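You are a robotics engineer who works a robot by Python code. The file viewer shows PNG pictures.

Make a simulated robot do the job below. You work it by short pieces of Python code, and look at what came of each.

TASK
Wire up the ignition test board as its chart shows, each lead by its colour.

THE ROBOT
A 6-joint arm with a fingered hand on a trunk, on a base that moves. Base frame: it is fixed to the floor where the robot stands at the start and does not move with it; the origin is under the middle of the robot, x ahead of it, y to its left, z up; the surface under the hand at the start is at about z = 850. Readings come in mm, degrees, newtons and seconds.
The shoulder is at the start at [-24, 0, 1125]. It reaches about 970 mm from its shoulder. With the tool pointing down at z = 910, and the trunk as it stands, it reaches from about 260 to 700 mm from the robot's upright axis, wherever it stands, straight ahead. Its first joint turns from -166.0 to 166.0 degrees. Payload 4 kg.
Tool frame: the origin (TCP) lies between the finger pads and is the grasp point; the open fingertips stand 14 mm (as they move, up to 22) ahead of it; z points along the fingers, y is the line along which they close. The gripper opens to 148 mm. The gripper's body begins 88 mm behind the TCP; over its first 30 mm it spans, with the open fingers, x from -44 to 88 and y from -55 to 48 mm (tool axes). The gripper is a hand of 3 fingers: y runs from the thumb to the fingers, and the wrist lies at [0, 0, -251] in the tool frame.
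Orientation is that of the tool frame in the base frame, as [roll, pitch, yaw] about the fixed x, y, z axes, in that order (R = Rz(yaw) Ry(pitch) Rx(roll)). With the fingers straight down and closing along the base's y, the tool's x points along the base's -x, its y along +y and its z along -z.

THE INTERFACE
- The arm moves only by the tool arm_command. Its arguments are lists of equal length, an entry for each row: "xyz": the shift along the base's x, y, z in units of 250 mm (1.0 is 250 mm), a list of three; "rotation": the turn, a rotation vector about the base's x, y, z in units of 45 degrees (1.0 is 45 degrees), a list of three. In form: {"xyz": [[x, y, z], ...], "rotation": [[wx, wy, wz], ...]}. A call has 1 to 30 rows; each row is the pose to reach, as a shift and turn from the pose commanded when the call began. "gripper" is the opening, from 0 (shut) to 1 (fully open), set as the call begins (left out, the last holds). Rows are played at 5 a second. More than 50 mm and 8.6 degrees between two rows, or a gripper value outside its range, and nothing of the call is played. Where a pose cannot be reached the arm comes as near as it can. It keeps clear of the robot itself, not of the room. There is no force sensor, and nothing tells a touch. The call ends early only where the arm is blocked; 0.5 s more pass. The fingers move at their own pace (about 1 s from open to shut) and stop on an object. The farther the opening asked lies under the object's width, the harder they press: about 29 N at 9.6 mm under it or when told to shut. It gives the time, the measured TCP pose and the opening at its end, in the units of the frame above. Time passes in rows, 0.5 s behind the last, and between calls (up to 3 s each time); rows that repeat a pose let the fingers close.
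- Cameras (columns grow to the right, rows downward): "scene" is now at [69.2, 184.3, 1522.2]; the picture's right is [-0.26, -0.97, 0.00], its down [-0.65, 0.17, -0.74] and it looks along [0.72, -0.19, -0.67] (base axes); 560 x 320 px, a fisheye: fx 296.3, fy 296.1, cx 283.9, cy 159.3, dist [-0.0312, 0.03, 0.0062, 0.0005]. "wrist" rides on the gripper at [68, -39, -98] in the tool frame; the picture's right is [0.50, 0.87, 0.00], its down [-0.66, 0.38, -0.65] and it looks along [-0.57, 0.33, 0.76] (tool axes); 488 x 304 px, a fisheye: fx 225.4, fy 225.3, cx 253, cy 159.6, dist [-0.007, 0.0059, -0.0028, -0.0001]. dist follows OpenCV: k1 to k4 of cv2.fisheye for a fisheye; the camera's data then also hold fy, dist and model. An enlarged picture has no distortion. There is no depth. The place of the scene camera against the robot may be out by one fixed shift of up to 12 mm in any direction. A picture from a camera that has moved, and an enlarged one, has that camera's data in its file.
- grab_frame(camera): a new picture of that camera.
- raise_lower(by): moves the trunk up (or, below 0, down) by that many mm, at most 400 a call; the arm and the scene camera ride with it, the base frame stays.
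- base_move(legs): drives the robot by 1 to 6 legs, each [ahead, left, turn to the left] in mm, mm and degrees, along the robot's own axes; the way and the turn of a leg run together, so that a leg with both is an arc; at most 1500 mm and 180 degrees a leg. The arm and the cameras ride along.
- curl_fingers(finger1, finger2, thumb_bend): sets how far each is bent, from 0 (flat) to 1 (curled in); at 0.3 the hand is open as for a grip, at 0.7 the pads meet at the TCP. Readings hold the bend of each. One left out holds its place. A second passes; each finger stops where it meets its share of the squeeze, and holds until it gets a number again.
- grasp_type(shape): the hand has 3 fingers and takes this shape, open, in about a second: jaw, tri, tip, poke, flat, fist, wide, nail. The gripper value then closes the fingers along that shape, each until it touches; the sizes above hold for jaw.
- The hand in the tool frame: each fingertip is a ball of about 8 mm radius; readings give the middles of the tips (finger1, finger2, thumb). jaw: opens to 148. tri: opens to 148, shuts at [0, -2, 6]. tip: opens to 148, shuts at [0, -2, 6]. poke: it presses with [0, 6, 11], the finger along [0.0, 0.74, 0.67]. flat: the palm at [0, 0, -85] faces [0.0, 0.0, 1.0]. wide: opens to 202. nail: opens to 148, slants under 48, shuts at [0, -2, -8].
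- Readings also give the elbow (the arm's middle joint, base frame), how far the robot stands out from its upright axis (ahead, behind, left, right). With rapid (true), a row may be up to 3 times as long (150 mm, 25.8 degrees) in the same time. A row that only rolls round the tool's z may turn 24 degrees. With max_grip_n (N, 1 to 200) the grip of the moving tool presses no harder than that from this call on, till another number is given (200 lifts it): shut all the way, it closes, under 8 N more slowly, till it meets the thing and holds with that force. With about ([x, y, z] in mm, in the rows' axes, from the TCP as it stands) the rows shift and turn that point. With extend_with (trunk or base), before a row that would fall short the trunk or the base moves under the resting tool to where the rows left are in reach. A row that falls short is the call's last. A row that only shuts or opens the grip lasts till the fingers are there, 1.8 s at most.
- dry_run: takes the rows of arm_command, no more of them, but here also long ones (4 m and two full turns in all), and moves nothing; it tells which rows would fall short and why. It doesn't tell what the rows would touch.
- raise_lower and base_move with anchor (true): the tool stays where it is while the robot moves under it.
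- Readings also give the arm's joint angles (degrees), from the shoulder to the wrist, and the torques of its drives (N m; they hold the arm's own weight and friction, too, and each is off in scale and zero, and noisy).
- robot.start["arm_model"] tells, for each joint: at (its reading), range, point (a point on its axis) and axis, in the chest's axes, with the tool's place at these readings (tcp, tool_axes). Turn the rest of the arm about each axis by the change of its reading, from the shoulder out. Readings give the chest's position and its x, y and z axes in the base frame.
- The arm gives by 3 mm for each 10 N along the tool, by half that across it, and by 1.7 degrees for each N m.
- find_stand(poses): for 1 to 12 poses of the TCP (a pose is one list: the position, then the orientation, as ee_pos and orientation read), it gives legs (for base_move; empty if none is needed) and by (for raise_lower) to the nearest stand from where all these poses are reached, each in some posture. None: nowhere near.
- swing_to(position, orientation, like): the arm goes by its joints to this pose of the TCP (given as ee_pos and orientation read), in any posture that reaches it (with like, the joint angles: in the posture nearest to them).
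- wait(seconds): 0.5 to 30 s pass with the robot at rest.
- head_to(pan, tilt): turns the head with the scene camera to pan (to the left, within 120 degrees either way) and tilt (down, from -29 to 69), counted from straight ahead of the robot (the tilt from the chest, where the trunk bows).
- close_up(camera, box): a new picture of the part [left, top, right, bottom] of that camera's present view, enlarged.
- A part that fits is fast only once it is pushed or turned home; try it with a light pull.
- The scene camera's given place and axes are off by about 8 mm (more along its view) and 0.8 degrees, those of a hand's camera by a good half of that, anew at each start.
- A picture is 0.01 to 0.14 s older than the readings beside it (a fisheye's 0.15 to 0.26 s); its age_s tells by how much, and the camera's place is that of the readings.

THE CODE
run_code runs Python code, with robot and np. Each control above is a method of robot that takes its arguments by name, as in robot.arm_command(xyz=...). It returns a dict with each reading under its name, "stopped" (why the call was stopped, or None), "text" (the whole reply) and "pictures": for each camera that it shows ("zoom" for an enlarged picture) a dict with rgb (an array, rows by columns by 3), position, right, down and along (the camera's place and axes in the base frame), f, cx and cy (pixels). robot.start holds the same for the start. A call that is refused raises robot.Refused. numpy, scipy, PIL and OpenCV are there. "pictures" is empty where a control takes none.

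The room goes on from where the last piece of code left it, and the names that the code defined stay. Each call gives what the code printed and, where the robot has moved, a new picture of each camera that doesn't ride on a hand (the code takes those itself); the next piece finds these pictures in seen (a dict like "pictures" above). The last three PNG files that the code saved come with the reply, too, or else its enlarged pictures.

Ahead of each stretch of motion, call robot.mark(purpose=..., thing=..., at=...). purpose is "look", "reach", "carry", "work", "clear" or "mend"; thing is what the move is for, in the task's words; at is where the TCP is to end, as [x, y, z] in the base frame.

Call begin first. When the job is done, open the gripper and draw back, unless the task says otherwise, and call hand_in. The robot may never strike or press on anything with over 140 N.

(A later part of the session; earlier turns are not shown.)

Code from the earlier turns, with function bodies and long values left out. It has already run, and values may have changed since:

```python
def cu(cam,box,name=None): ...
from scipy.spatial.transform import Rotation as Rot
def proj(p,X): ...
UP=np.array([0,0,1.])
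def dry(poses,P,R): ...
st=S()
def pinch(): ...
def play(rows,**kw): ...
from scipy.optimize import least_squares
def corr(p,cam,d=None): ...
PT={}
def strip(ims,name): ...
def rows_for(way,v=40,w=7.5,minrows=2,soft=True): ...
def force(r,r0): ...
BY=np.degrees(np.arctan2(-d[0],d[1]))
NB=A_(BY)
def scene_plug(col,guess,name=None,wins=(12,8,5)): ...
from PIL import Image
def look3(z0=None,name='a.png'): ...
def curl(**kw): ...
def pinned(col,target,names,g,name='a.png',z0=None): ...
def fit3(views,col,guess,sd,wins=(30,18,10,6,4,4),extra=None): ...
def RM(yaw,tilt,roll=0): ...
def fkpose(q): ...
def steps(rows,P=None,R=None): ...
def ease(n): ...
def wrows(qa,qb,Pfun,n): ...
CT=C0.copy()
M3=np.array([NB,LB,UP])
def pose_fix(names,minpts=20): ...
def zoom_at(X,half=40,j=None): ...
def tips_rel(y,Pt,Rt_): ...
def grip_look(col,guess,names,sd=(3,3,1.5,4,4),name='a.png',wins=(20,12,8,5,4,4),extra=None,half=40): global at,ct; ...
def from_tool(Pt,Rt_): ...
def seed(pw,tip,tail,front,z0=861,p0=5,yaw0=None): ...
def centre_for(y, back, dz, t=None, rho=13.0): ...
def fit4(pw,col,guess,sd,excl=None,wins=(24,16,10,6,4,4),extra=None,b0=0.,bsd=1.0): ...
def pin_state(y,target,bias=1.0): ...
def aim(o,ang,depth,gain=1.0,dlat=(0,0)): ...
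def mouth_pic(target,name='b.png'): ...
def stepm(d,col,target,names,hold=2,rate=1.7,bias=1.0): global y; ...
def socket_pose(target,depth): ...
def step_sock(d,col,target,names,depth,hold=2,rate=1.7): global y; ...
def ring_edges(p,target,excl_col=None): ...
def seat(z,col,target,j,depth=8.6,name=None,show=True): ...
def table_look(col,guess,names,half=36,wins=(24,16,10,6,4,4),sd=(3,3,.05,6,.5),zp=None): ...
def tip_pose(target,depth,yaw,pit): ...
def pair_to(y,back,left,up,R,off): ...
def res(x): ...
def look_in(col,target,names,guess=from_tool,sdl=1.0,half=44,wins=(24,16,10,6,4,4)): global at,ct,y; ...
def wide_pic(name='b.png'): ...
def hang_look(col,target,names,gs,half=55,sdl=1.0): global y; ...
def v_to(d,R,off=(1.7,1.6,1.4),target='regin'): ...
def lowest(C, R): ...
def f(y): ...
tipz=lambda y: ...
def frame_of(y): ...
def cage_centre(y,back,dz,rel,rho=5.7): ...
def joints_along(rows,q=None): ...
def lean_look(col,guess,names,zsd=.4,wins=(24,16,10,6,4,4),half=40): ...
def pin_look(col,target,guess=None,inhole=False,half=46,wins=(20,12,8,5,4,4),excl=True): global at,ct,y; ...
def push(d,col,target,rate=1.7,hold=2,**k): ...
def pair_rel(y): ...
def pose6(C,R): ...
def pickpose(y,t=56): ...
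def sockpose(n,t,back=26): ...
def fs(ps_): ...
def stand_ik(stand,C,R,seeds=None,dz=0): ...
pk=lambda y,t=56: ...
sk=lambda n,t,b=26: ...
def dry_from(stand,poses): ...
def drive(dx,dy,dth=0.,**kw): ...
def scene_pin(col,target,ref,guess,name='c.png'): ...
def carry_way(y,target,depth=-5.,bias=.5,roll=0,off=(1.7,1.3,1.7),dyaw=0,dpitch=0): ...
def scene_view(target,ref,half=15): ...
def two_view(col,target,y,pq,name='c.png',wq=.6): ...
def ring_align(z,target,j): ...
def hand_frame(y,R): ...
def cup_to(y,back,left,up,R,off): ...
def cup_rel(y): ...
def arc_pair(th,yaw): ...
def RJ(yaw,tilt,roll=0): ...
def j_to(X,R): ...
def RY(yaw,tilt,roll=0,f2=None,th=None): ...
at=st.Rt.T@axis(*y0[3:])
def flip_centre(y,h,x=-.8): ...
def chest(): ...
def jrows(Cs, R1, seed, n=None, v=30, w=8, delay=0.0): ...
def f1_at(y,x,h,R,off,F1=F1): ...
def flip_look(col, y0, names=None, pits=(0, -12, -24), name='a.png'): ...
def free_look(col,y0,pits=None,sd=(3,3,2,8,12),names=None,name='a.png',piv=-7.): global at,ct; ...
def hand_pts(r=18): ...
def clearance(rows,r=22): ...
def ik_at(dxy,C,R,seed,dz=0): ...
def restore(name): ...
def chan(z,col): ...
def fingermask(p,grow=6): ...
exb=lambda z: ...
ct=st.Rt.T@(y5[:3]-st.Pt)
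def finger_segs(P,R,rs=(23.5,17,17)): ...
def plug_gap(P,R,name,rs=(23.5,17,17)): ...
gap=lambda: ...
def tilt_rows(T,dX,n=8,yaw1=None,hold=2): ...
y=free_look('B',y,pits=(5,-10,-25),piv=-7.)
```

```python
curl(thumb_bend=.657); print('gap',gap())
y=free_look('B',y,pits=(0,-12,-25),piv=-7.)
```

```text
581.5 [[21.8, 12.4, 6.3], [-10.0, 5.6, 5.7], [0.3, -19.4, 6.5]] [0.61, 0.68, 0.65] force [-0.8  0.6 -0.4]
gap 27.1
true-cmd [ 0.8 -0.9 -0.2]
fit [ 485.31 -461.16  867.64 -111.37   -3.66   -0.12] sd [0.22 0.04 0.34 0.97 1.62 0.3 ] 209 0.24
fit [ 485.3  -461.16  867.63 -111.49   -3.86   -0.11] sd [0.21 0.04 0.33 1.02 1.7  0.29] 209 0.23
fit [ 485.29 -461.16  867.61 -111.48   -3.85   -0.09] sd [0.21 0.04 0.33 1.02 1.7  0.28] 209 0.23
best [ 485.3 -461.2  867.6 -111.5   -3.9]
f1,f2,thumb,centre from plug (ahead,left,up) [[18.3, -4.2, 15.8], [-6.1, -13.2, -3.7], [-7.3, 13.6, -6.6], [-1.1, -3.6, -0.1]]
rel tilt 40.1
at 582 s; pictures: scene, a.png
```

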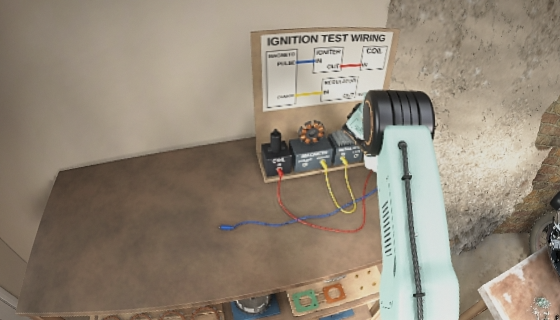

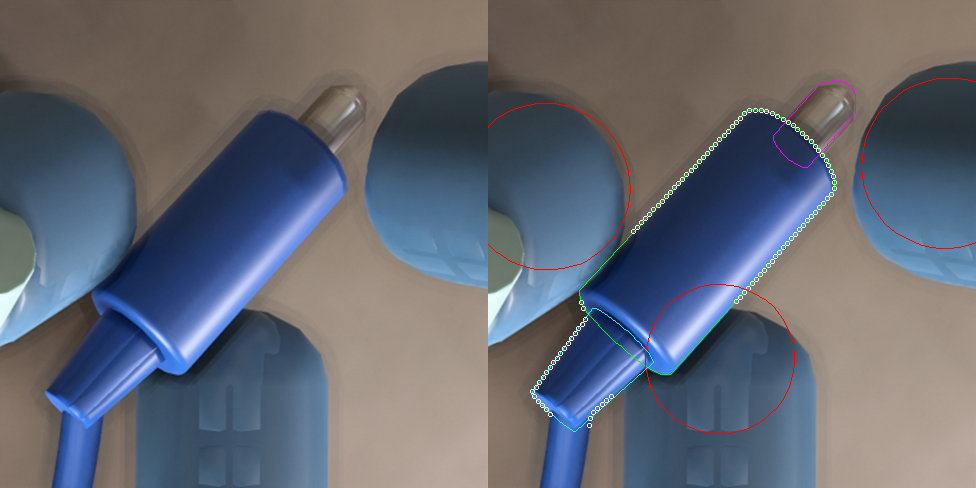

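```python
r=play([(st.P+UP*3,st.R)],max_grip_n=9); print('gap',gap())
curl(finger1=.683); print('gap',gap())
y=free_look('B',from_tool(st.Pt+UP*3,st.Rt),pits=(-5,-15,-25),piv=-7.)
```

```text
t 582.4 rows 1 pinch cmd [ 481.8 -457.7  870.7] meas-cmd [ 0.4 -0.5 -1.3] rot err [-0.3 -0.   0.8] tips [[21.8, 12.4, 6.3], [-10.0, 5.6, 5.7], [-0.8, -18.1, 7.3]] [0.61, 0.68, 0.65]
gap 25.5
583.7 [[12.7, 7.2, 7.0], [-10.0, 5.6, 5.7], [-0.8, -18.1, 7.3]] [0.66, 0.68, 0.65] force [-0.9  0.6 -0.4]
gap 25.5
true-cmd [ 0.6  1.5 -0.4]
fit [ 485.6  -458.58  868.67 -114.4   -18.18   -0.03] sd [0.44 0.05 0.69 0.85 1.21 0.3 ] 148 0.19
fit [ 485.57 -458.58  868.64 -114.37  -18.12   -0.03] sd [0.43 0.05 0.68 0.85 1.21 0.29] 149 0.19
fit [ 485.53 -458.58  868.57 -114.31  -18.04   -0.  ] sd [0.42 0.05 0.66 0.85 1.21 0.29] 150 0.21
best [ 485.6 -458.6  868.7 -114.4  -18.2]
f1,f2,thumb,centre from plug (ahead,left,up) [[8.0, -3.0, 12.6], [-4.8, -13.2, -3.3], [-6.0, 11.9, -7.4], [-1.3, -3.3, 1.3]]
rel tilt 54.5
at 584 s; pictures: scene, a.png
```

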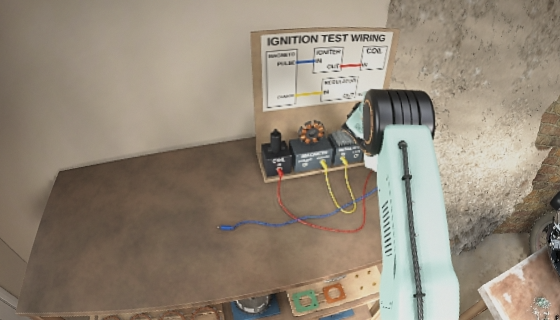

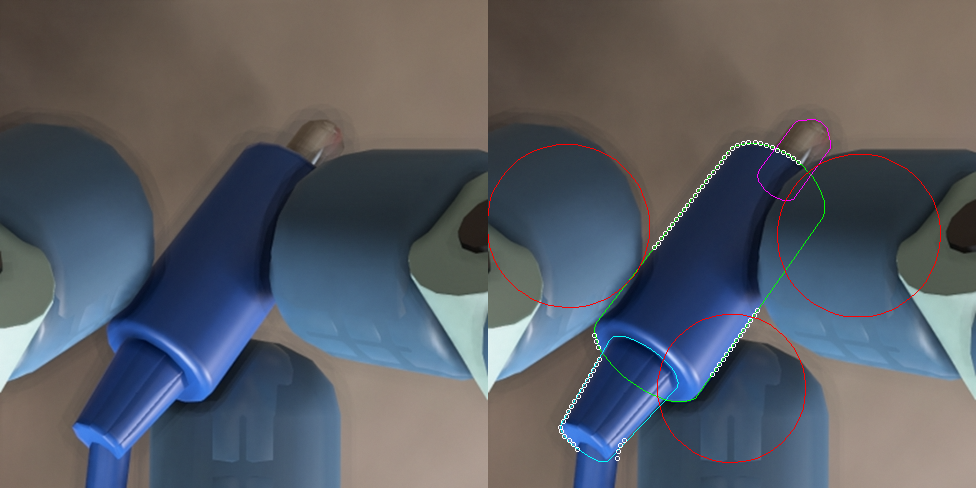

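```python
curl(finger2=.683,thumb_bend=.68); print('gap',gap())
y=free_look('B',y,pits=(-15,-25),piv=-7.)
```

```text
585.6 [[10.9, 5.7, 5.4], [-10.7, 7.9, 7.8], [0.0, -12.2, 6.2]] [0.68, 0.66, 0.69] force [-0.6  0.6 -0.8]
gap 22.8
true-cmd [ 0.6  1.5 -0.4]
fit [ 481.4  -458.66  867.93 -114.48  -25.12   -0.07] sd [0.93 0.06 1.47 1.43 1.62 0.34] 86 0.16
fit [ 481.25 -458.66  867.69 -114.26  -24.87   -0.05] sd [0.77 0.06 1.22 1.23 1.41 0.32] 86 0.18
best [ 481.3 -458.7  867.7 -114.3  -24.9]
f1,f2,thumb,centre from plug (ahead,left,up) [[1.9, 1.2, 12.3], [-4.4, -11.6, -4.2], [-6.4, 11.2, -4.2], [-3.5, 0.6, 1.3]]
rel tilt 61.2
at 586 s; pictures: scene, a.png
```

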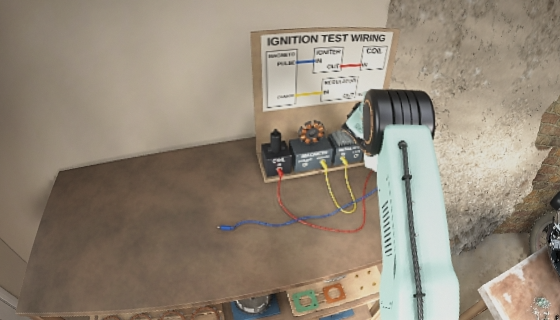

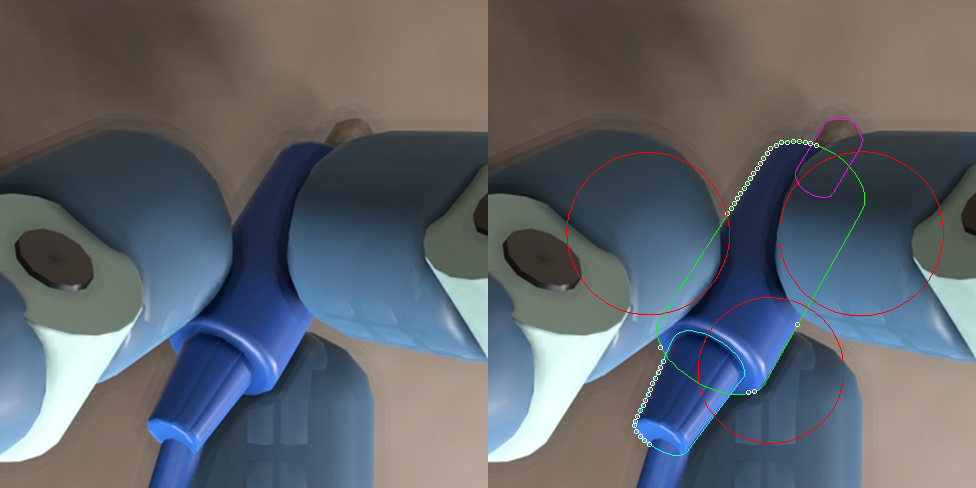

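```python
yC=y.copy()
C1,R1=carry_way(yC,'ignin',depth=-8,bias=0.5,roll=0,off=(1,2.5,1.5))
print(C1,M3@C1, 'tilt',np.degrees(np.arcsin(R1[2,2]+0)),)
C0_=pinch(); print(M3@C0_)
mid=C0_+(C1-C0_)*.45; mid[2]=C1[2]+2; pre=C1-NB*14
rows,Q=jrows([C0_+(C1-C0_)*.12+UP*10,mid,pre,C1],R1,(-54,-44,91),v=25,w=7)
print(len(rows)); print(Q.round().astype(int)[::2]); print(clearance(rows)); print([plug_gap(P,R,'ignout') for P,R in rows[::2]])
print([lowest(P+R@CT,R) for P,R in rows[::3]])
def plug_at(P,R): return M3@(P+R@(ct+21.6*at))
print(np.array([plug_at(P,R) for P,R in rows[::2]]).round())
print(dry(rows,st.P,st.R)['text'][:600])
```

```text
[ 547.7 -458.   894.4] [ 658.2 -276.5  894.4] tilt -29.13449187012487
[ 595.2 -295.6  870.7]
18
[[ 35  52   0  76 -43  47 168]
 [ 37  47   0  84 -44  35 158]
 [ 40  43   0  90 -46  23 147]
 [ 42  41   0  95 -47  10 137]
 [ 45  41   0  98 -48  -2 126]
 [ 48  42   0 100 -50 -14 116]
 [ 51  44   0 101 -51 -27 105]
 [ 53  48   0 100 -52 -39  95]
 [ 54  50   0  98 -53 -45  89]]
[20, 21, 24, 27, 30, 35, 39, 45, 46, 41, 36, 32, 27, 23, 19, 16, 15, 15]
[[50.5, 75.6, 50.2], [41.8, 69.8, 49.3], [32.7, 62.5, 48.5], [25.8, 53.6, 48.4], [23.1, 44.5, 49.1], [26.3, 37.4, 51.8], [32.2, 31.9, 54.5], [36.6, 25.5, 53.0], [38.1, 20.8, 50.8]]
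[[69.1, 105.8, 22.3, 195.9], [86.3, 124.4, 35.4, 218.4], [93.3, 130.7, 41.0, 222.6], [84.7, 119.4, 36.5, 203.5], [66.8, 96.5, 28.5, 167.1], [46.7, 69.7, 24.1, 122.0]]
[[ 593. -317.  861.]
 [ 603. -315.  868.]
 [ 615. -312.  875.]
 [ 629. -307.  881.]
 [ 642. -301.  885.]
 [ 655. -292.  886.]
 [ 666. -284.  888.]
 [ 678. -279.  891.]
 [ 683. -278.  893.]]
every row is in reach
fingertips at the last pose, as now bent (base frame): [[554.0, -459.0, 905.0], [543.0, -470.0, 889.0], [549.0, -447.0, 888.0]]
at 586 s; pictures: scene
```

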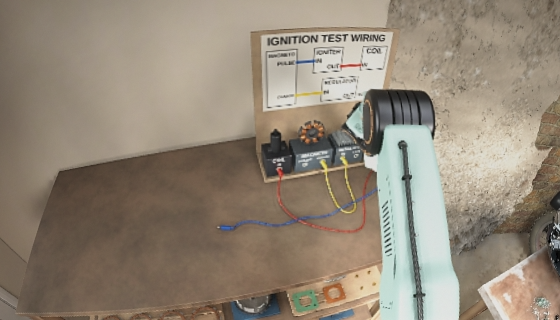

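```python
robot.mark(purpose="carry",thing="blue lead's plug to IGNITER IN",at=[float(v) for v in rows[-1][0]])
r=play(rows+[rows[-1]]); print(r['joint angles']); rF=r
o,ang=pin_look('B','ignin')
```

```text
t 589.8 rows 19 pinch cmd [ 547.7 -458.   894.4] meas-cmd [-0.3 -0.1 -0.9] rot err [-0.1 -0.5  0.5] tips [[10.9, 5.7, 5.4], [-12.8, 8.9, 6.9], [0.0, -12.2, 6.2]] [0.68, 0.66, 0.69]
[54.5, 50.8, 0.0, 98.0, -53.0, -46.3, 88.9]
fit [ 552.38 -459.19  893.48  -15.33   -2.24   -0.08] sd [0.62 1.06 1.12 1.7  2.   0.43] 57 0.17
ring pts 71 true-cmd [1.  1.8 0.7]
f1,f2,thumb,centre from plug (ahead,left,up) [[1.1, 2.0, 12.8], [-6.4, -12.4, -4.9], [-6.1, 12.3, -4.0], [-3.8, 1.6, 1.5]]
pin tip (in,left,up) [-8.03 -0.38 -1.58] axis (left,up) [ 1.79 -2.24]
at 590 s; pictures: scene, a.png
```

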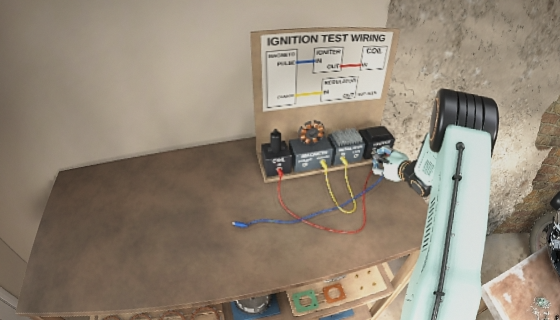

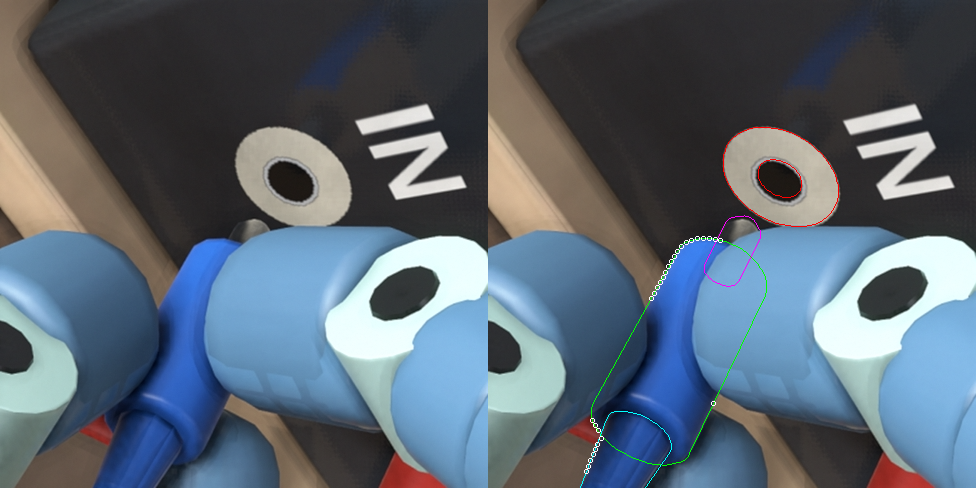

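```python
C,R=aim(np.array([-7.5,-0.8,-2.5]),np.array([1.2,-2.5]),-2.0)
rows=rows_for([(C,R)],v=4,w=2); r=play(rows+[rows[-1]]); print(force(r,rF))
o,ang=pin_look('B','ignin',half=36)
```

```text
t 590.9 rows 4 pinch cmd [ 553.3 -458.3  895.8] meas-cmd [ 0.  -0.8 -0.7] rot err [-0.2 -0.1  0.5] tips [[10.9, 5.7, 5.4], [-12.8, 8.9, 6.9], [0.0, -12.2, 6.2]] [0.68, 0.66, 0.69]
[-1.7 -0.1  0.8]
fit [ 559.49 -459.51  895.53  -16.48   -0.63   -0.02] sd [0.45 0.77 0.76 1.15 1.35 0.38] 83 0.19
ring pts 48 true-cmd [2.2 2.3 1.4]
f1,f2,thumb,centre from plug (ahead,left,up) [[0.7, 2.1, 12.9], [-6.5, -12.4, -4.8], [-6.2, 12.3, -4.0], [-4.1, 1.7, 1.6]]
pin tip (in,left,up) [-1.12  0.98  1.08] axis (left,up) [ 0.64 -0.63]
at 591 s; pictures: scene, a.png
```

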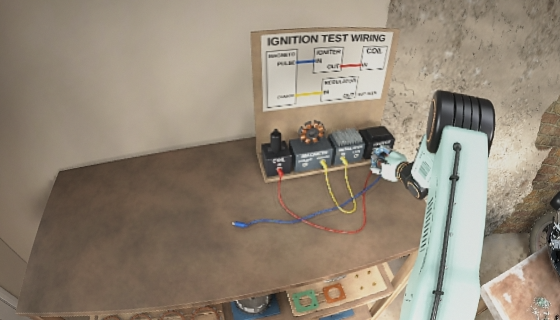

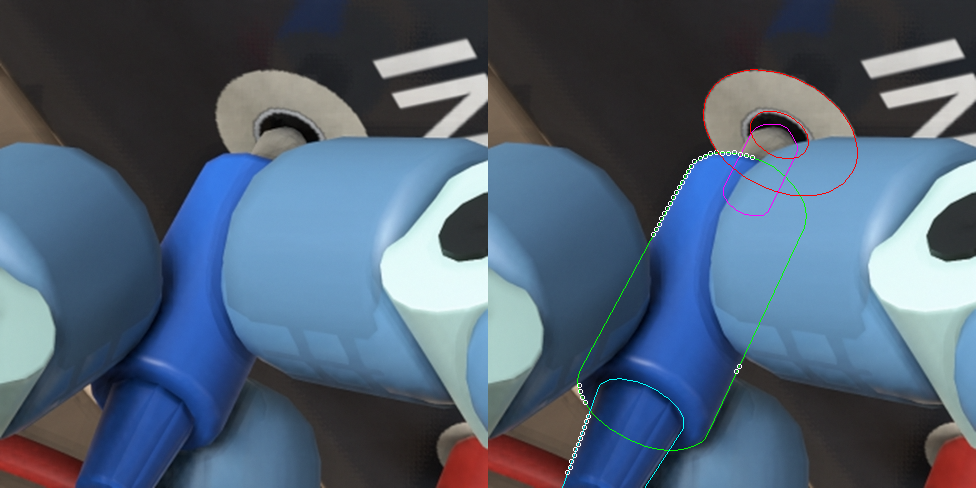

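```python
robot.mark(purpose="work",thing="blue lead's plug into IGNITER IN",at=[float(v) for v in st.P+NB*4.5])
o,ang=push([4.5,-0.35,-0.3],'B','ignin',rate=1.5,hold=2,half=40)
```

```text
t 592.1 rows 6 pinch cmd [ 557.5 -460.   895.5] meas-cmd [ 0.   0.6 -0.3] rot err [-0.2 -0.1  0.4] tips [[10.9, 5.7, 5.4], [-13.0, 8.3, 7.0], [0.0, -12.2, 6.2]] [0.68, 0.66, 0.69]
force [0.8 0.4 1.2] lag [-0.1  0.6 -0.3]
fit [ 562.21 -461.47  894.53  -15.66   -0.49    0.59] sd [0.4  0.7  0.66 0.97 1.14 0.65] 82 0.19
ring pts 42 true-cmd [0.7 2.2 1.5]
f1,f2,thumb,centre from plug (ahead,left,up) [[0.6, 2.7, 13.8], [-7.0, -11.2, -4.4], [-6.3, 13.1, -3.1], [-4.3, 2.4, 2.5]]
pin tip (in,left,up) [2.06 0.22 0.12] axis (left,up) [ 1.46 -0.49]
at 592 s; pictures: scene, a.png
```

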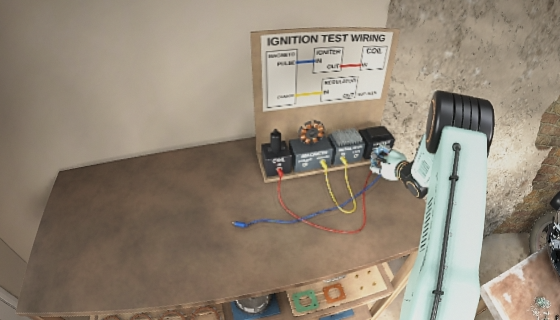

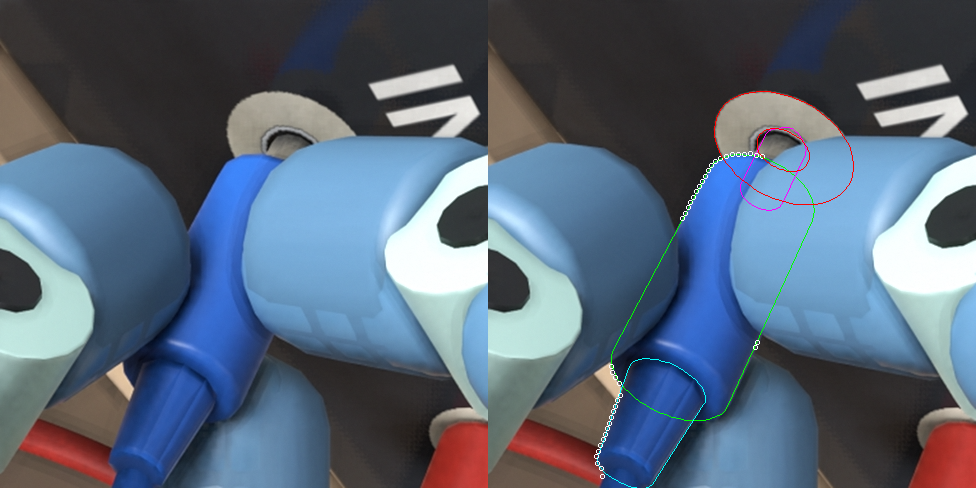

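```python
o,ang=push([4.0,0,0],'B','ignin',rate=1.0,hold=2,half=40)
```

```text
t 593.8 rows 6 pinch cmd [ 561.3 -461.2  895.5] meas-cmd [-1.4  0.6 -0.6] rot err [-0.2 -0.1  0.4] tips [[9.5, 5.9, 6.1], [-12.1, 3.9, 6.9], [0.2, -14.7, 5.2]] [0.68, 0.67, 0.66]
force [ 0.3 -0.1  0.6] lag [-1.5  0.2 -0.6]
fit [ 563.85 -460.84  894.    -18.79    0.6     0.58] sd [0.34 0.61 0.6  0.99 1.29 0.62] 88 0.2
ring pts 35 true-cmd [1.  1.8 1.3]
f1,f2,thumb,centre from plug (ahead,left,up) [[3.9, 0.5, 12.7], [-4.2, -8.7, -5.2], [-5.5, 13.5, -3.2], [-1.3, 0.8, 2.8]]
pin tip (in,left,up) [3.44 0.12 0.01] axis (left,up) [-1.67  0.6 ]
at 594 s; pictures: scene, a.png
```

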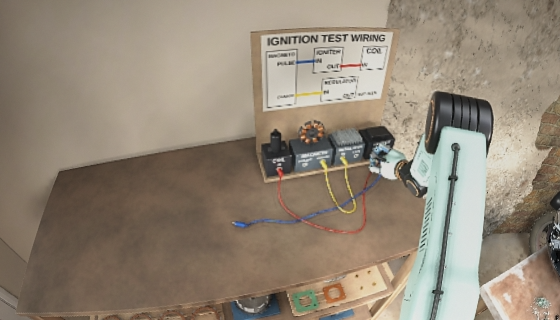

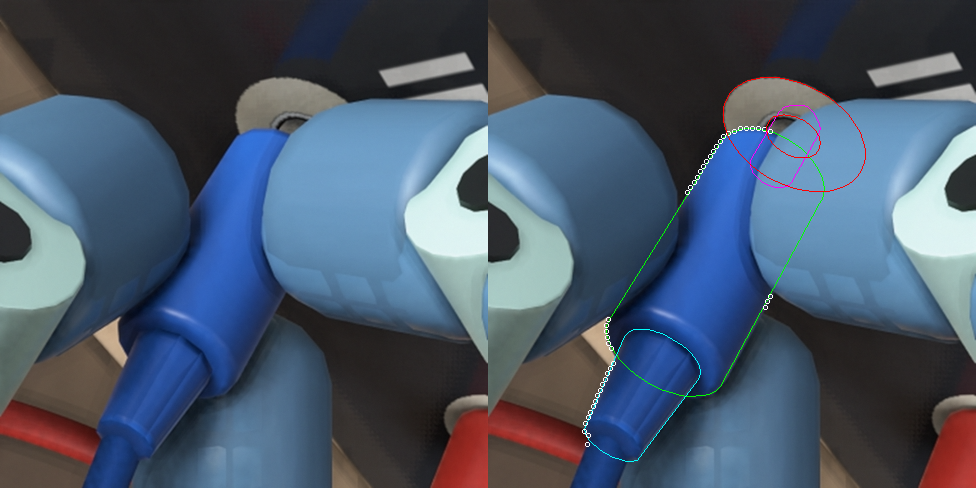

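```python
o,ang=push([2.5,0,0],'B','ignin',rate=1.3,hold=1,half=40)
```

```text
t 594.8 rows 3 pinch cmd [ 563.7 -461.9  895.5] meas-cmd [-1.6  1.3 -1.4] rot err [-0.2 -0.1  0.4] tips [[11.2, 6.8, 6.1], [-11.9, 7.5, 6.3], [-0.3, -10.4, 6.1]] [0.68, 0.67, 0.68]
force [ 3.6 -0.7  0. ] lag [-1.9  0.8 -1.4]
fit [ 563.88 -460.93  895.52  -18.59   -3.38    0.39] sd [0.29 0.49 0.47 0.69 0.85 0.58] 87 0.3
ring pts 33 true-cmd [-0.5  2.3  1.4]
f1,f2,thumb,centre from plug (ahead,left,up) [[4.7, 1.0, 13.4], [-2.7, -11.2, -4.7], [-2.6, 10.1, -3.6], [-0.5, 1.3, 1.4]]
pin tip (in,left,up) [3.46 0.12 0.03] axis (left,up) [-1.47 -3.38]
at 595 s; pictures: scene, a.png
```

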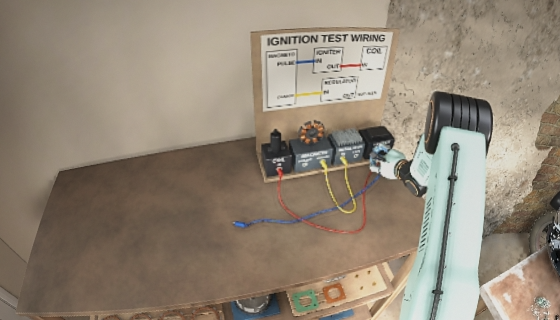

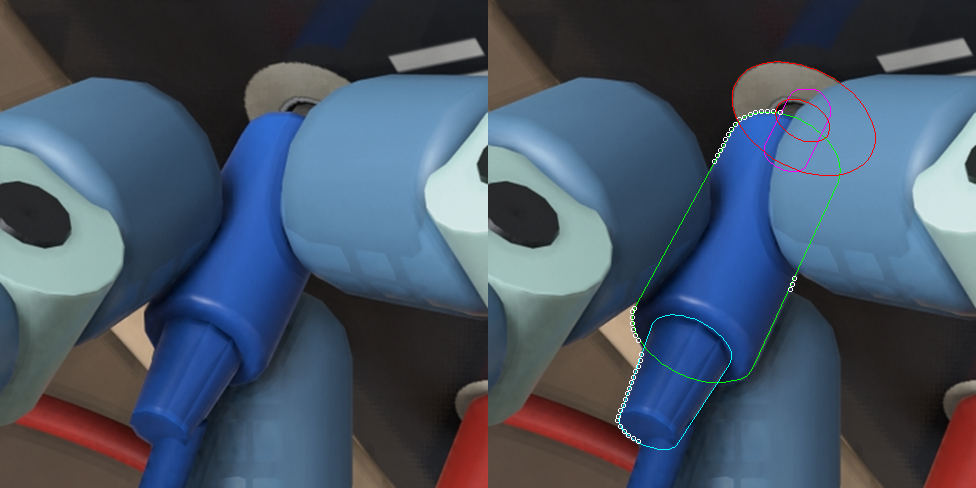

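```python
PAIR=np.array([-3.7,-2.1,6]); Rc=RM(BY,69,13)
yt=tip_pose('ignin',3.7,0,0)
Cc=cup_to(yt,15.8,0,-1,Rc,(1.0,2.3,1.5)); print(Cc,M3@(Cc-pinch()))
rows=rows_for([(Cc,Rc)],v=5,w=3.5); print(len(rows),clearance(rows,18.5),joints_along(rows)[-1],[plug_gap(P,R,'ignout',(18.5,18.5,18.5)) for P,R in rows[::3]])
print(Rot.from_matrix(Rc@st.R.T).as_rotvec(degrees=True)@M3.T)
# tips relative to the plug along the way
a,l,u_=frame_of(yt); T3=np.array([[16,9.25,6],[-16,9.25,6],[0,-18.5,6]])
for P,R in rows: 
    W=P+M3.T@np.array([1,2.3,1.5])+T3@R.T; d=(W-yt[:3])@np.c_[a,l,u_]; print(d.round(1).tolist(),np.hypot(d[:,1],d[:,2]).round(1))
```

```text
[ 548.4 -459.9  895.6] [-15.2  -2.6   0.1]
8 [2, 5, 9, 13, 16, 17, 17, 18] [57, 55, 0, 96, -54, -58, 99, 0.0] [[37.5, 14.5, 51.6], [33.9, 18.4, 51.1], [32.3, 20.4, 51.2]]
[12.8 -5.8  0.8]
[[7.7, 1.2, 19.4], [-4.9, -14.0, -5.8], [-4.1, 18.0, -5.1]] [19.4 15.2 18.8]
[[4.4, -0.0, 19.5], [-7.6, -14.1, -6.6], [-7.0, 17.8, -4.5]] [19.5 15.6 18.4]
[[0.7, -1.4, 19.6], [-10.7, -14.2, -7.4], [-10.2, 17.6, -3.7]] [19.7 16.  18. ]
[[-2.9, -2.8, 19.7], [-13.7, -14.3, -8.2], [-13.4, 17.3, -2.9]] [19.9 16.4 17.6]
[[-5.7, -3.8, 19.7], [-16.0, -14.3, -8.7], [-15.9, 17.1, -2.3]] [20.1 16.7 17.3]
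[[-7.2, -4.3, 19.7], [-17.2, -14.3, -9.0], [-17.2, 17.0, -2.0]] [20.2 16.9 17.1]
[[-7.6, -4.5, 19.7], [-17.5, -14.3, -9.1], [-17.5, 16.9, -1.9]] [20.2 16.9 17. ]
[[-7.7, -4.5, 19.7], [-17.6, -14.3, -9.1], [-17.6, 16.9, -1.9]] [20.2 16.9 17. ]
at 595 s; pictures: none, as the robot has not moved
```

```python
robot.mark(purpose="work",thing="blue lead's plug into IGNITER IN",at=[float(v) for v in rows[-1][0]])
rows2=[(st.P-NB*0.3,st.R)]+rows+[rows[-1]]
r=play(rows2,gripper=21/148,max_grip_n=200); rF=r
o,ang=pin_look('B','ignin',guess=tip_pose('ignin',3.5,0,0),inhole=True,half=44); cup_rel(y)
```

```text
t 597.6 rows 10 pinch cmd [ 548.4 -459.9  895.6] meas-cmd [-0.4  0.5 -1.8] rot err [-0.3 -0.4  0.3] tips [[16.1, 8.8, 6.1], [-15.9, 9.9, 6.8], [-0.6, -19.7, 6.0]] [0.64, 0.64, 0.65]
fit [ 563.73 -460.67  896.15  -18.9    -5.1     0.21] sd [0.34 0.31 0.38 0.32 0.49 0.3 ] 175 0.46
ring pts 47 true-cmd [1.8 1.6 1. ]
f1,f2,thumb,centre from plug (ahead,left,up) [[-7.8, -5.7, 16.7], [-13.6, -16.8, -12.8], [-16.7, 15.8, -6.8], [-12.9, -2.6, -0.7]]
pin tip (in,left,up) [3.19 0.21 0.02] axis (left,up) [-1.78 -5.1 ]
closed pair would be [-14.1  -2.7  -4.2]
at 598 s; pictures: scene, a.png
```

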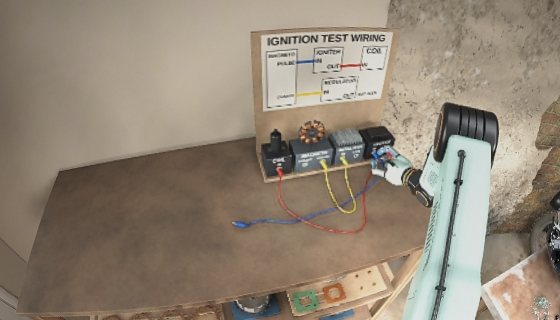

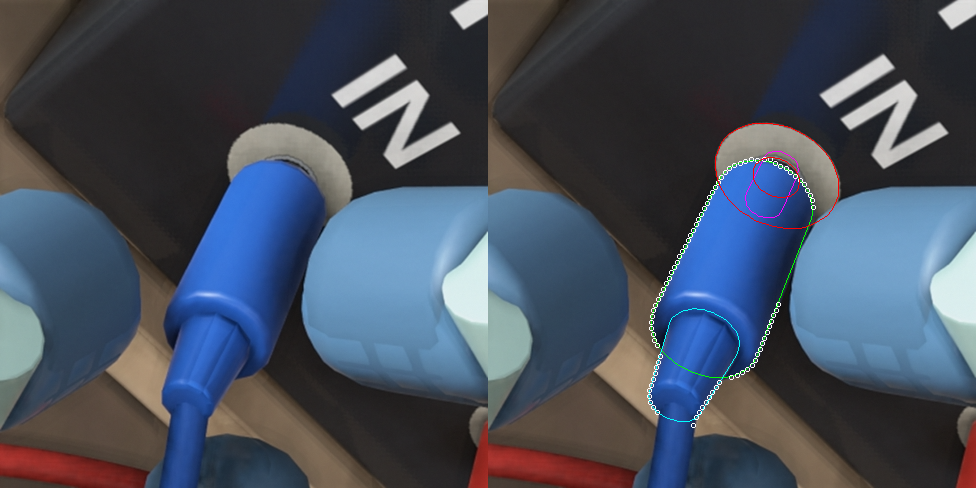

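```python
a,l,u_=hand_frame(y,st.Rt); d=-1.4*a+2.5*l+2.2*u_; print(M3@d)
r=play([(st.P+d*.6,st.R),(st.P+d,st.R),(st.P+d,st.R)])
o,ang=pin_look('B','ignin',guess=y,inhole=True,half=44); cup_rel(y)
```

```text
[-1.1  2.   2.8]
t 598.3 rows 3 pinch cmd [ 548.  -457.7  898.4] meas-cmd [ 0.7 -0.4  0.7] rot err [-0.3 -0.4  0.4] tips [[16.1, 8.8, 6.1], [-15.9, 9.9, 6.8], [-0.6, -19.7, 6.0]] [0.64, 0.64, 0.65]
fit [ 563.34 -460.77  896.01  -18.46   -4.31    1.11] sd [0.48 0.45 0.56 0.35 0.55 0.4 ] 178 0.49
ring pts 39 true-cmd [-0.2  1.5  2.3]
f1,f2,thumb,centre from plug (ahead,left,up) [[-10.8, -3.6, 20.8], [-17.1, -14.7, -8.6], [-19.9, 18.0, -2.5], [-16.1, -0.4, 3.5]]
pin tip (in,left,up) [2.87 0.16 0.17] axis (left,up) [-1.34 -4.31]
closed pair would be [-17.3   0.3  -0.5]
at 598 s; pictures: scene, a.png
```

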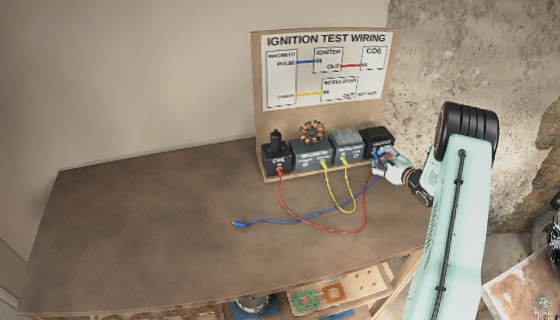

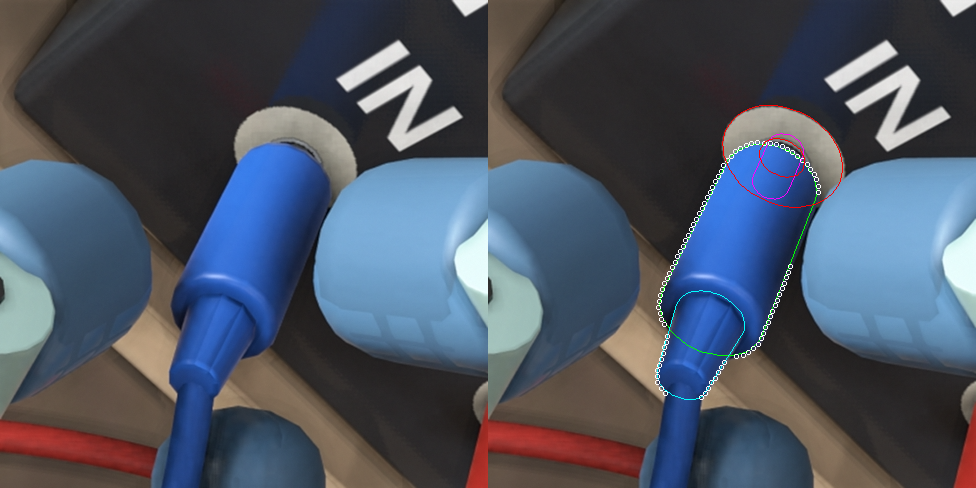

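```python
curl(finger1=.675,finger2=.70,thumb_bend=.70)
o,ang=pin_look('B','ignin',guess=y,inhole=True,half=44); cup_rel(y)
```

```text
599.5 [[11.7, 7.4, 6.0], [-7.4, 4.5, 5.9], [-0.5, -9.3, 5.2]] [0.67, 0.69, 0.7] force [ 4.2 -0.6  0.1]
fit [ 563.74 -461.11  897.11  -18.25   -7.81   -0.02] sd [0.4  0.38 0.46 0.89 0.76 0.38] 60 0.22
ring pts 49 true-cmd [1.4 1.5 1.6]
f1,f2,thumb,centre from plug (ahead,left,up) [[-11.7, -3.4, 13.9], [-15.6, -6.7, -4.7], [-17.4, 8.4, -2.1], [-15.0, -0.2, 0.9]]
pin tip (in,left,up) [ 3.22  0.04 -0.04] axis (left,up) [-1.13 -7.81]
closed pair would be [-15.9  -0.   -3.3]
at 600 s; pictures: scene, a.png
```

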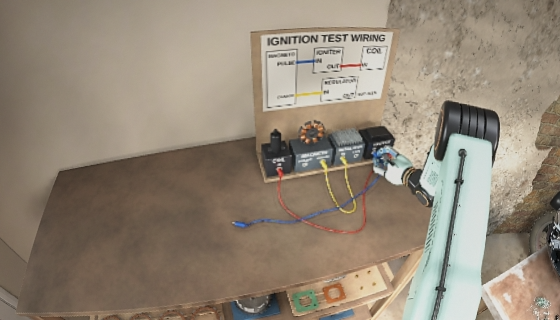

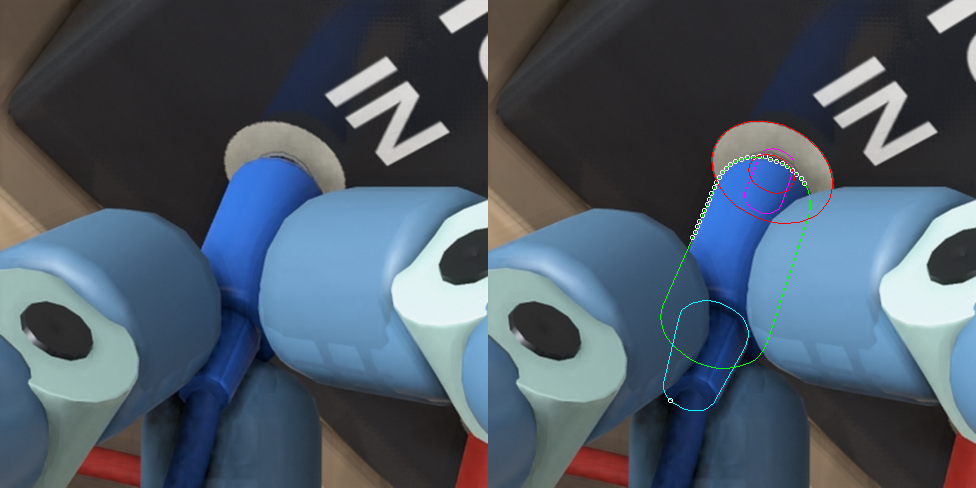

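```python
P0=st.P.copy(); way=[(1,-.2,-1.2),(2.2,-.4,-2.5),(3.7,-.5,-3.4),(5.4,-.5,-3.6),(7,-.5,-3.6),(7,-.5,-3.6),(7,-.5,-3.6)]
r=play([(P0+M3.T@np.array(w),st.R) for w in way]); print('force',force(r,rF))
o,ang=pin_look('B','ignin',guess=tip_pose('ignin',5.5,0,-2),inhole=True,half=44); cup_rel(y)
```

```text
t 601.4 rows 7 pinch cmd [ 554.5 -460.2  894.8] meas-cmd [-4.  -0.4  0.3] rot err [-0.2 -0.2  0.3] tips [[11.7, 7.4, 6.0], [-9.2, 4.5, 7.9], [0.0, -10.2, 6.8]] [0.67, 0.69, 0.7]
force [11.9 -0.3 -0.6]
fit [ 565.25 -462.08  895.38  -16.98   -3.26   -0.04] sd [0.43 0.38 0.48 0.73 0.74 0.39] 68 0.21
ring pts 39 true-cmd [-2.8  1.   1.9]
f1,f2,thumb,centre from plug (ahead,left,up) [[-9.5, -3.7, 13.3], [-13.4, -7.2, -7.2], [-14.6, 9.5, -2.4], [-13.7, -0.3, 0.6]]
pin tip (in,left,up) [ 5.12  0.03 -0.06] axis (left,up) [ 0.14 -3.26]
closed pair would be [-14.9  -0.2  -3.5]
at 601 s; pictures: scene, a.png
```

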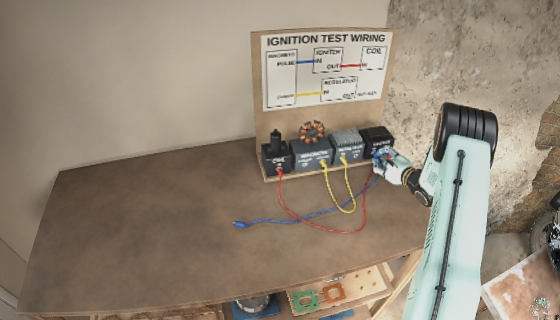

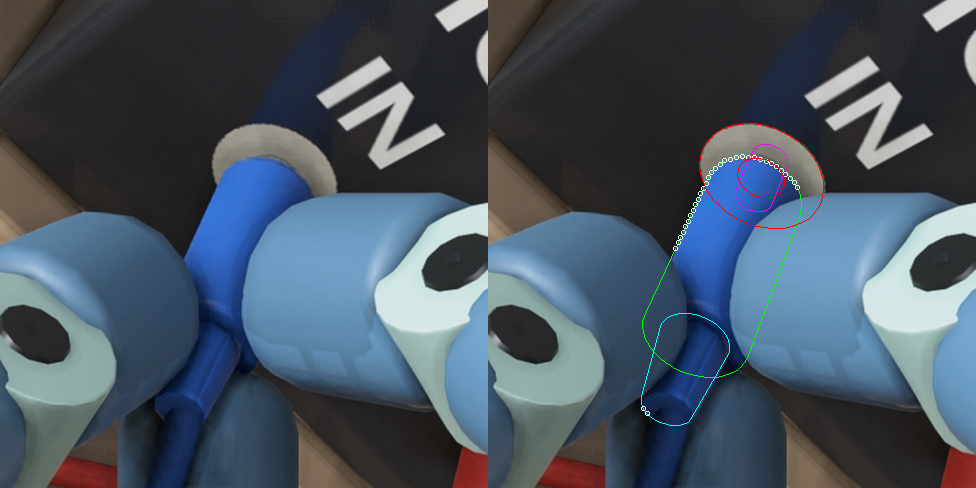

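```python
P0=st.P.copy(); way=[(1.3,0,-.5),(2.6,0,-.9),(3.9,0,-1),(5,0,-1),(5,0,-1),(5,0,-1)]
r=play([(P0+M3.T@np.array(w),st.R) for w in way]); print('force',force(r,rF))
o,ang=pin_look('B','ignin',guess=tip_pose('ignin',8.5,0,0),inhole=True,half=44); cup_rel(y)
```

```text
t 602.7 rows 6 pinch cmd [ 559.3 -461.7  893.8] meas-cmd [-4.9  2.1 -0.5] rot err [-0.1 -0.2  0.4] tips [[11.7, 7.4, 6.0], [-7.5, 6.0, 5.2], [-0.1, -9.7, 7.1]] [0.67, 0.69, 0.7]
force [12.7 -0.9  1. ]
fit [ 568.7  -463.25  895.18  -16.59   -2.67    0.02] sd [0.45 0.4  0.52 0.74 0.93 0.38] 66 0.17
ring pts 28 true-cmd [-4.5  1.3  2.3]
f1,f2,thumb,centre from plug (ahead,left,up) [[-9.7, -3.3, 13.0], [-15.7, -7.9, -4.7], [-14.5, 9.4, -2.7], [-14.0, 0.1, 0.3]]
pin tip (in,left,up) [ 8.77  0.07 -0.05] axis (left,up) [ 0.53 -2.67]
closed pair would be [-15.3   0.2  -3.8]
at 603 s; pictures: scene, a.png
```

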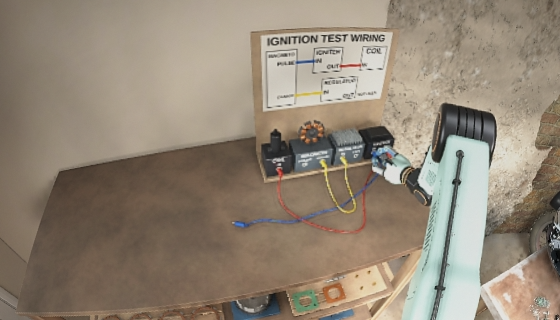

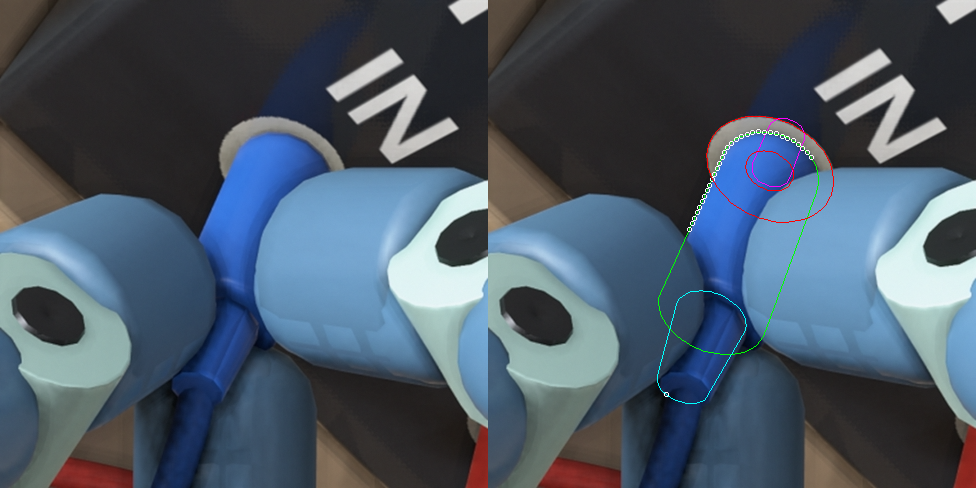

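```python
P0=st.P.copy(); way=[(1.2,0,-.3),(2,0,-.5),(2,0,-.5),(2,0,-.5)]
r=play([(P0+M3.T@np.array(w),st.R) for w in way]); print('force',force(r,rF))
o,ang=pin_look('B','ignin',guess=y,inhole=True,half=44); cup_rel(y)
```

```text
t 603.8 rows 4 pinch cmd [ 561.2 -462.3  893.3] meas-cmd [-6.4  1.6 -0.3] rot err [-0.2 -0.   0.3] tips [[11.7, 7.4, 6.0], [-8.6, 4.6, 7.0], [-0.4, -8.4, 7.3]] [0.67, 0.69, 0.7]
force [19.5 -2.8  1. ]
fit [ 568.94 -462.9   894.63  -17.83   -1.07    0.  ] sd [0.43 0.38 0.49 0.71 0.88 0.38] 68 0.13
ring pts 28 true-cmd [-4.7  1.4  1.6]
f1,f2,thumb,centre from plug (ahead,left,up) [[-7.6, -3.7, 12.7], [-13.0, -7.3, -6.8], [-12.8, 7.6, -2.9], [-12.3, -0.4, 0.1]]
pin tip (in,left,up) [8.92 0.01 0.01] axis (left,up) [-0.71 -1.07]
closed pair would be [-13.8  -0.4  -3.8]
at 604 s; pictures: scene, a.png
```

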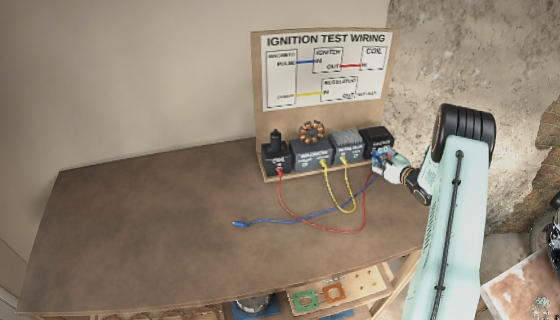

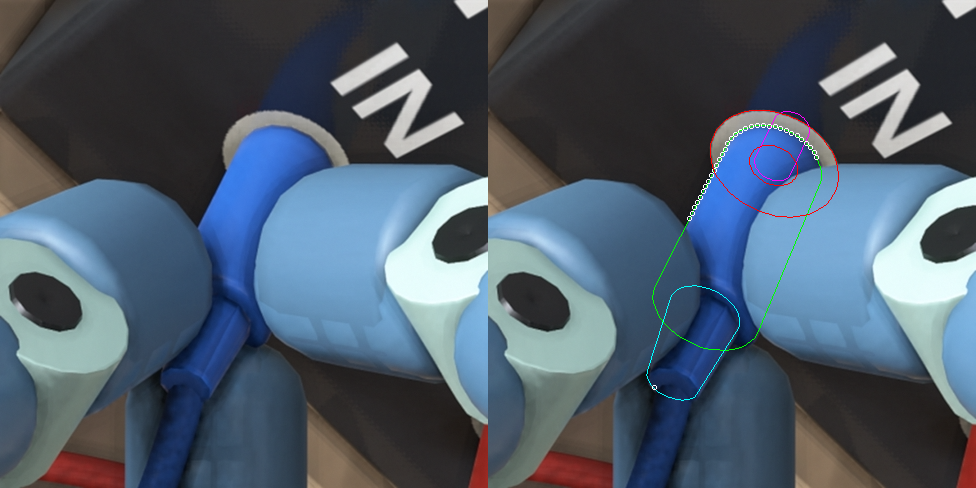

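```python
P0=st.P.copy(); Pend=P0-NB*(10+24)+UP*28
robot.mark(purpose="clear",thing="blue lead's plug in IGNITER IN",at=[float(v) for v in Pend])
r=play([(P0-NB*3.5,st.R),(P0-NB*7.5,st.R)])
way=[(-9,0,0),(-11,0,0),(-15,0,.5),(-21,0,3),(-27,0,9),(-31,0,17),(-33.5,0,25),(-34,0,28),(-34,0,28)]
r=play([(P0+M3.T@np.array(w),st.R) for w in way],gripper=30/148); print('force',force(r,rF))
j=np.zeros(6); z=zoom_at(PT['ignin']-NB*14,36); x,im=seat(z,'B','ignin',j); strip([Image.fromarray(z['rgb']),im],'a.png'); wide_pic('b.png')
```

```text
t 604.4 rows 2 pinch cmd [ 554.  -460.1  893.3] meas-cmd [-0.9  0.2 -1.1] rot err [-0.3 -0.2  0.3] tips [[11.7, 7.4, 6.0], [-7.8, 5.8, 6.6], [-0.4, -8.4, 7.3]] [0.67, 0.68, 0.7]
t 606.3 rows 9 pinch cmd [ 528.7 -452.3  921.3] meas-cmd [ 0.4  0.1 -0.6] rot err [-0.4 -0.3  0.2] tips [[19.7, 10.8, 5.8], [-21.3, 12.8, 6.2], [-0.2, -23.0, 6.0]] [0.62, 0.61, 0.62]
force [ 0.3 -0.5 -1.7]
ignin depth,left,up,yaw,pitch,bias [ 8.96  0.05 -0.01  0.26  0.01  0.91] ring pts 44
at 606 s; pictures: scene, a.png, b.png
```

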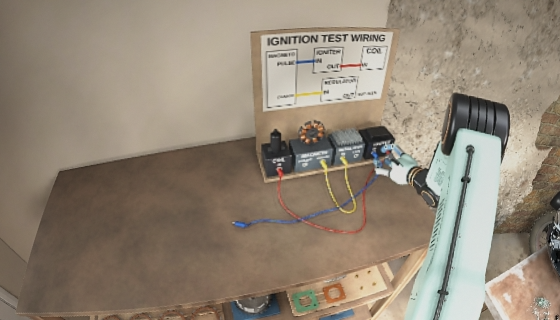

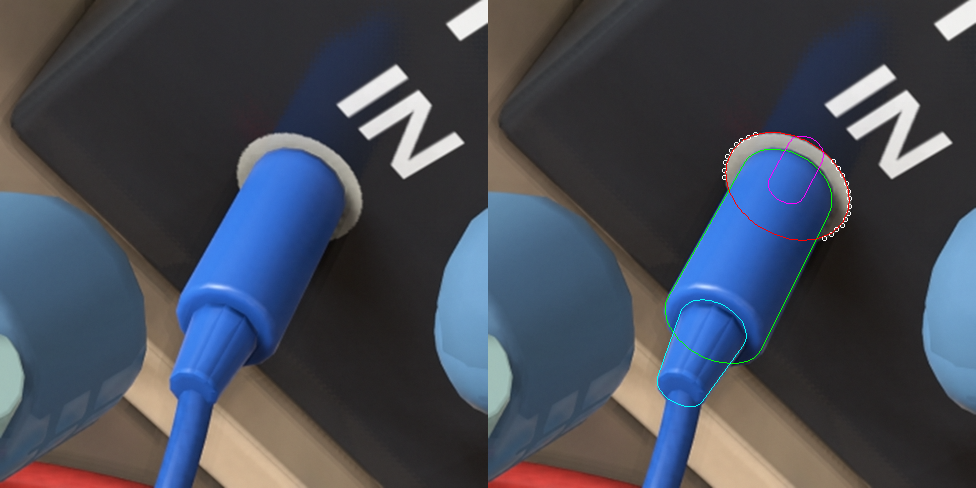

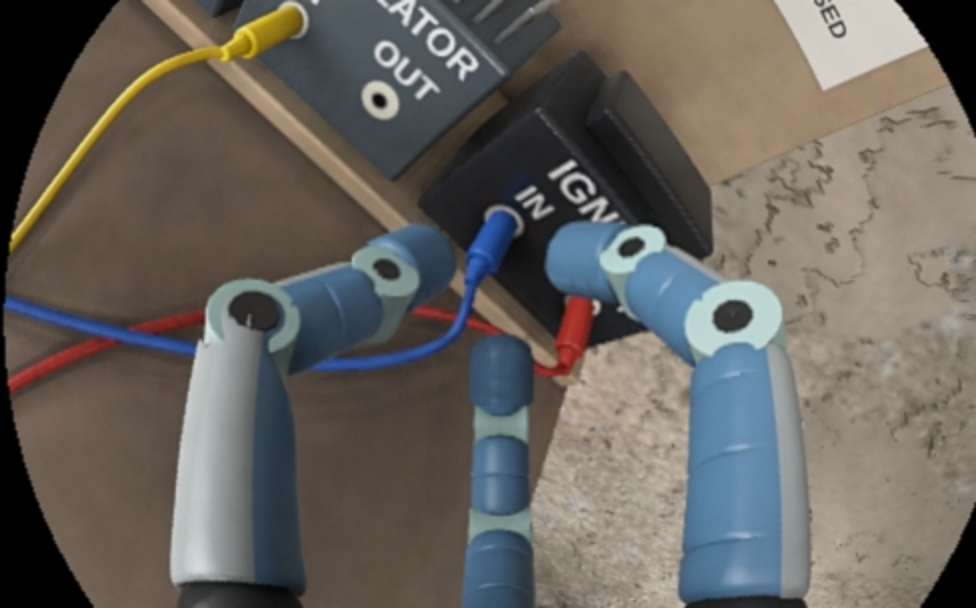

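```python
sc=robot.grab_frame(camera='scene')['pictures']['scene']; p=corr(sc,'s')
print([n for n in ('on_plane','hit','ray','unproj','rayof','backproj') if n in globals()])
g=least_squares(lambda x:np.array(proj(p,np.r_[x,858.2]))-np.array([239,224.5]),[600,80]).x; print(g,M3@np.r_[g,0])
y2=scene_plug('b',np.r_[g,858.2,65,0],'a.png')
z=cu('scene',[200,130,420,260],'b.png')
```

```text
['ray']
[578.6  44.7] [539.8 213.1   0. ]
scene fit [577.3  41.5 858.2  48.3   0.1] 0.28
at 606 s; pictures: a.png, b.png
```

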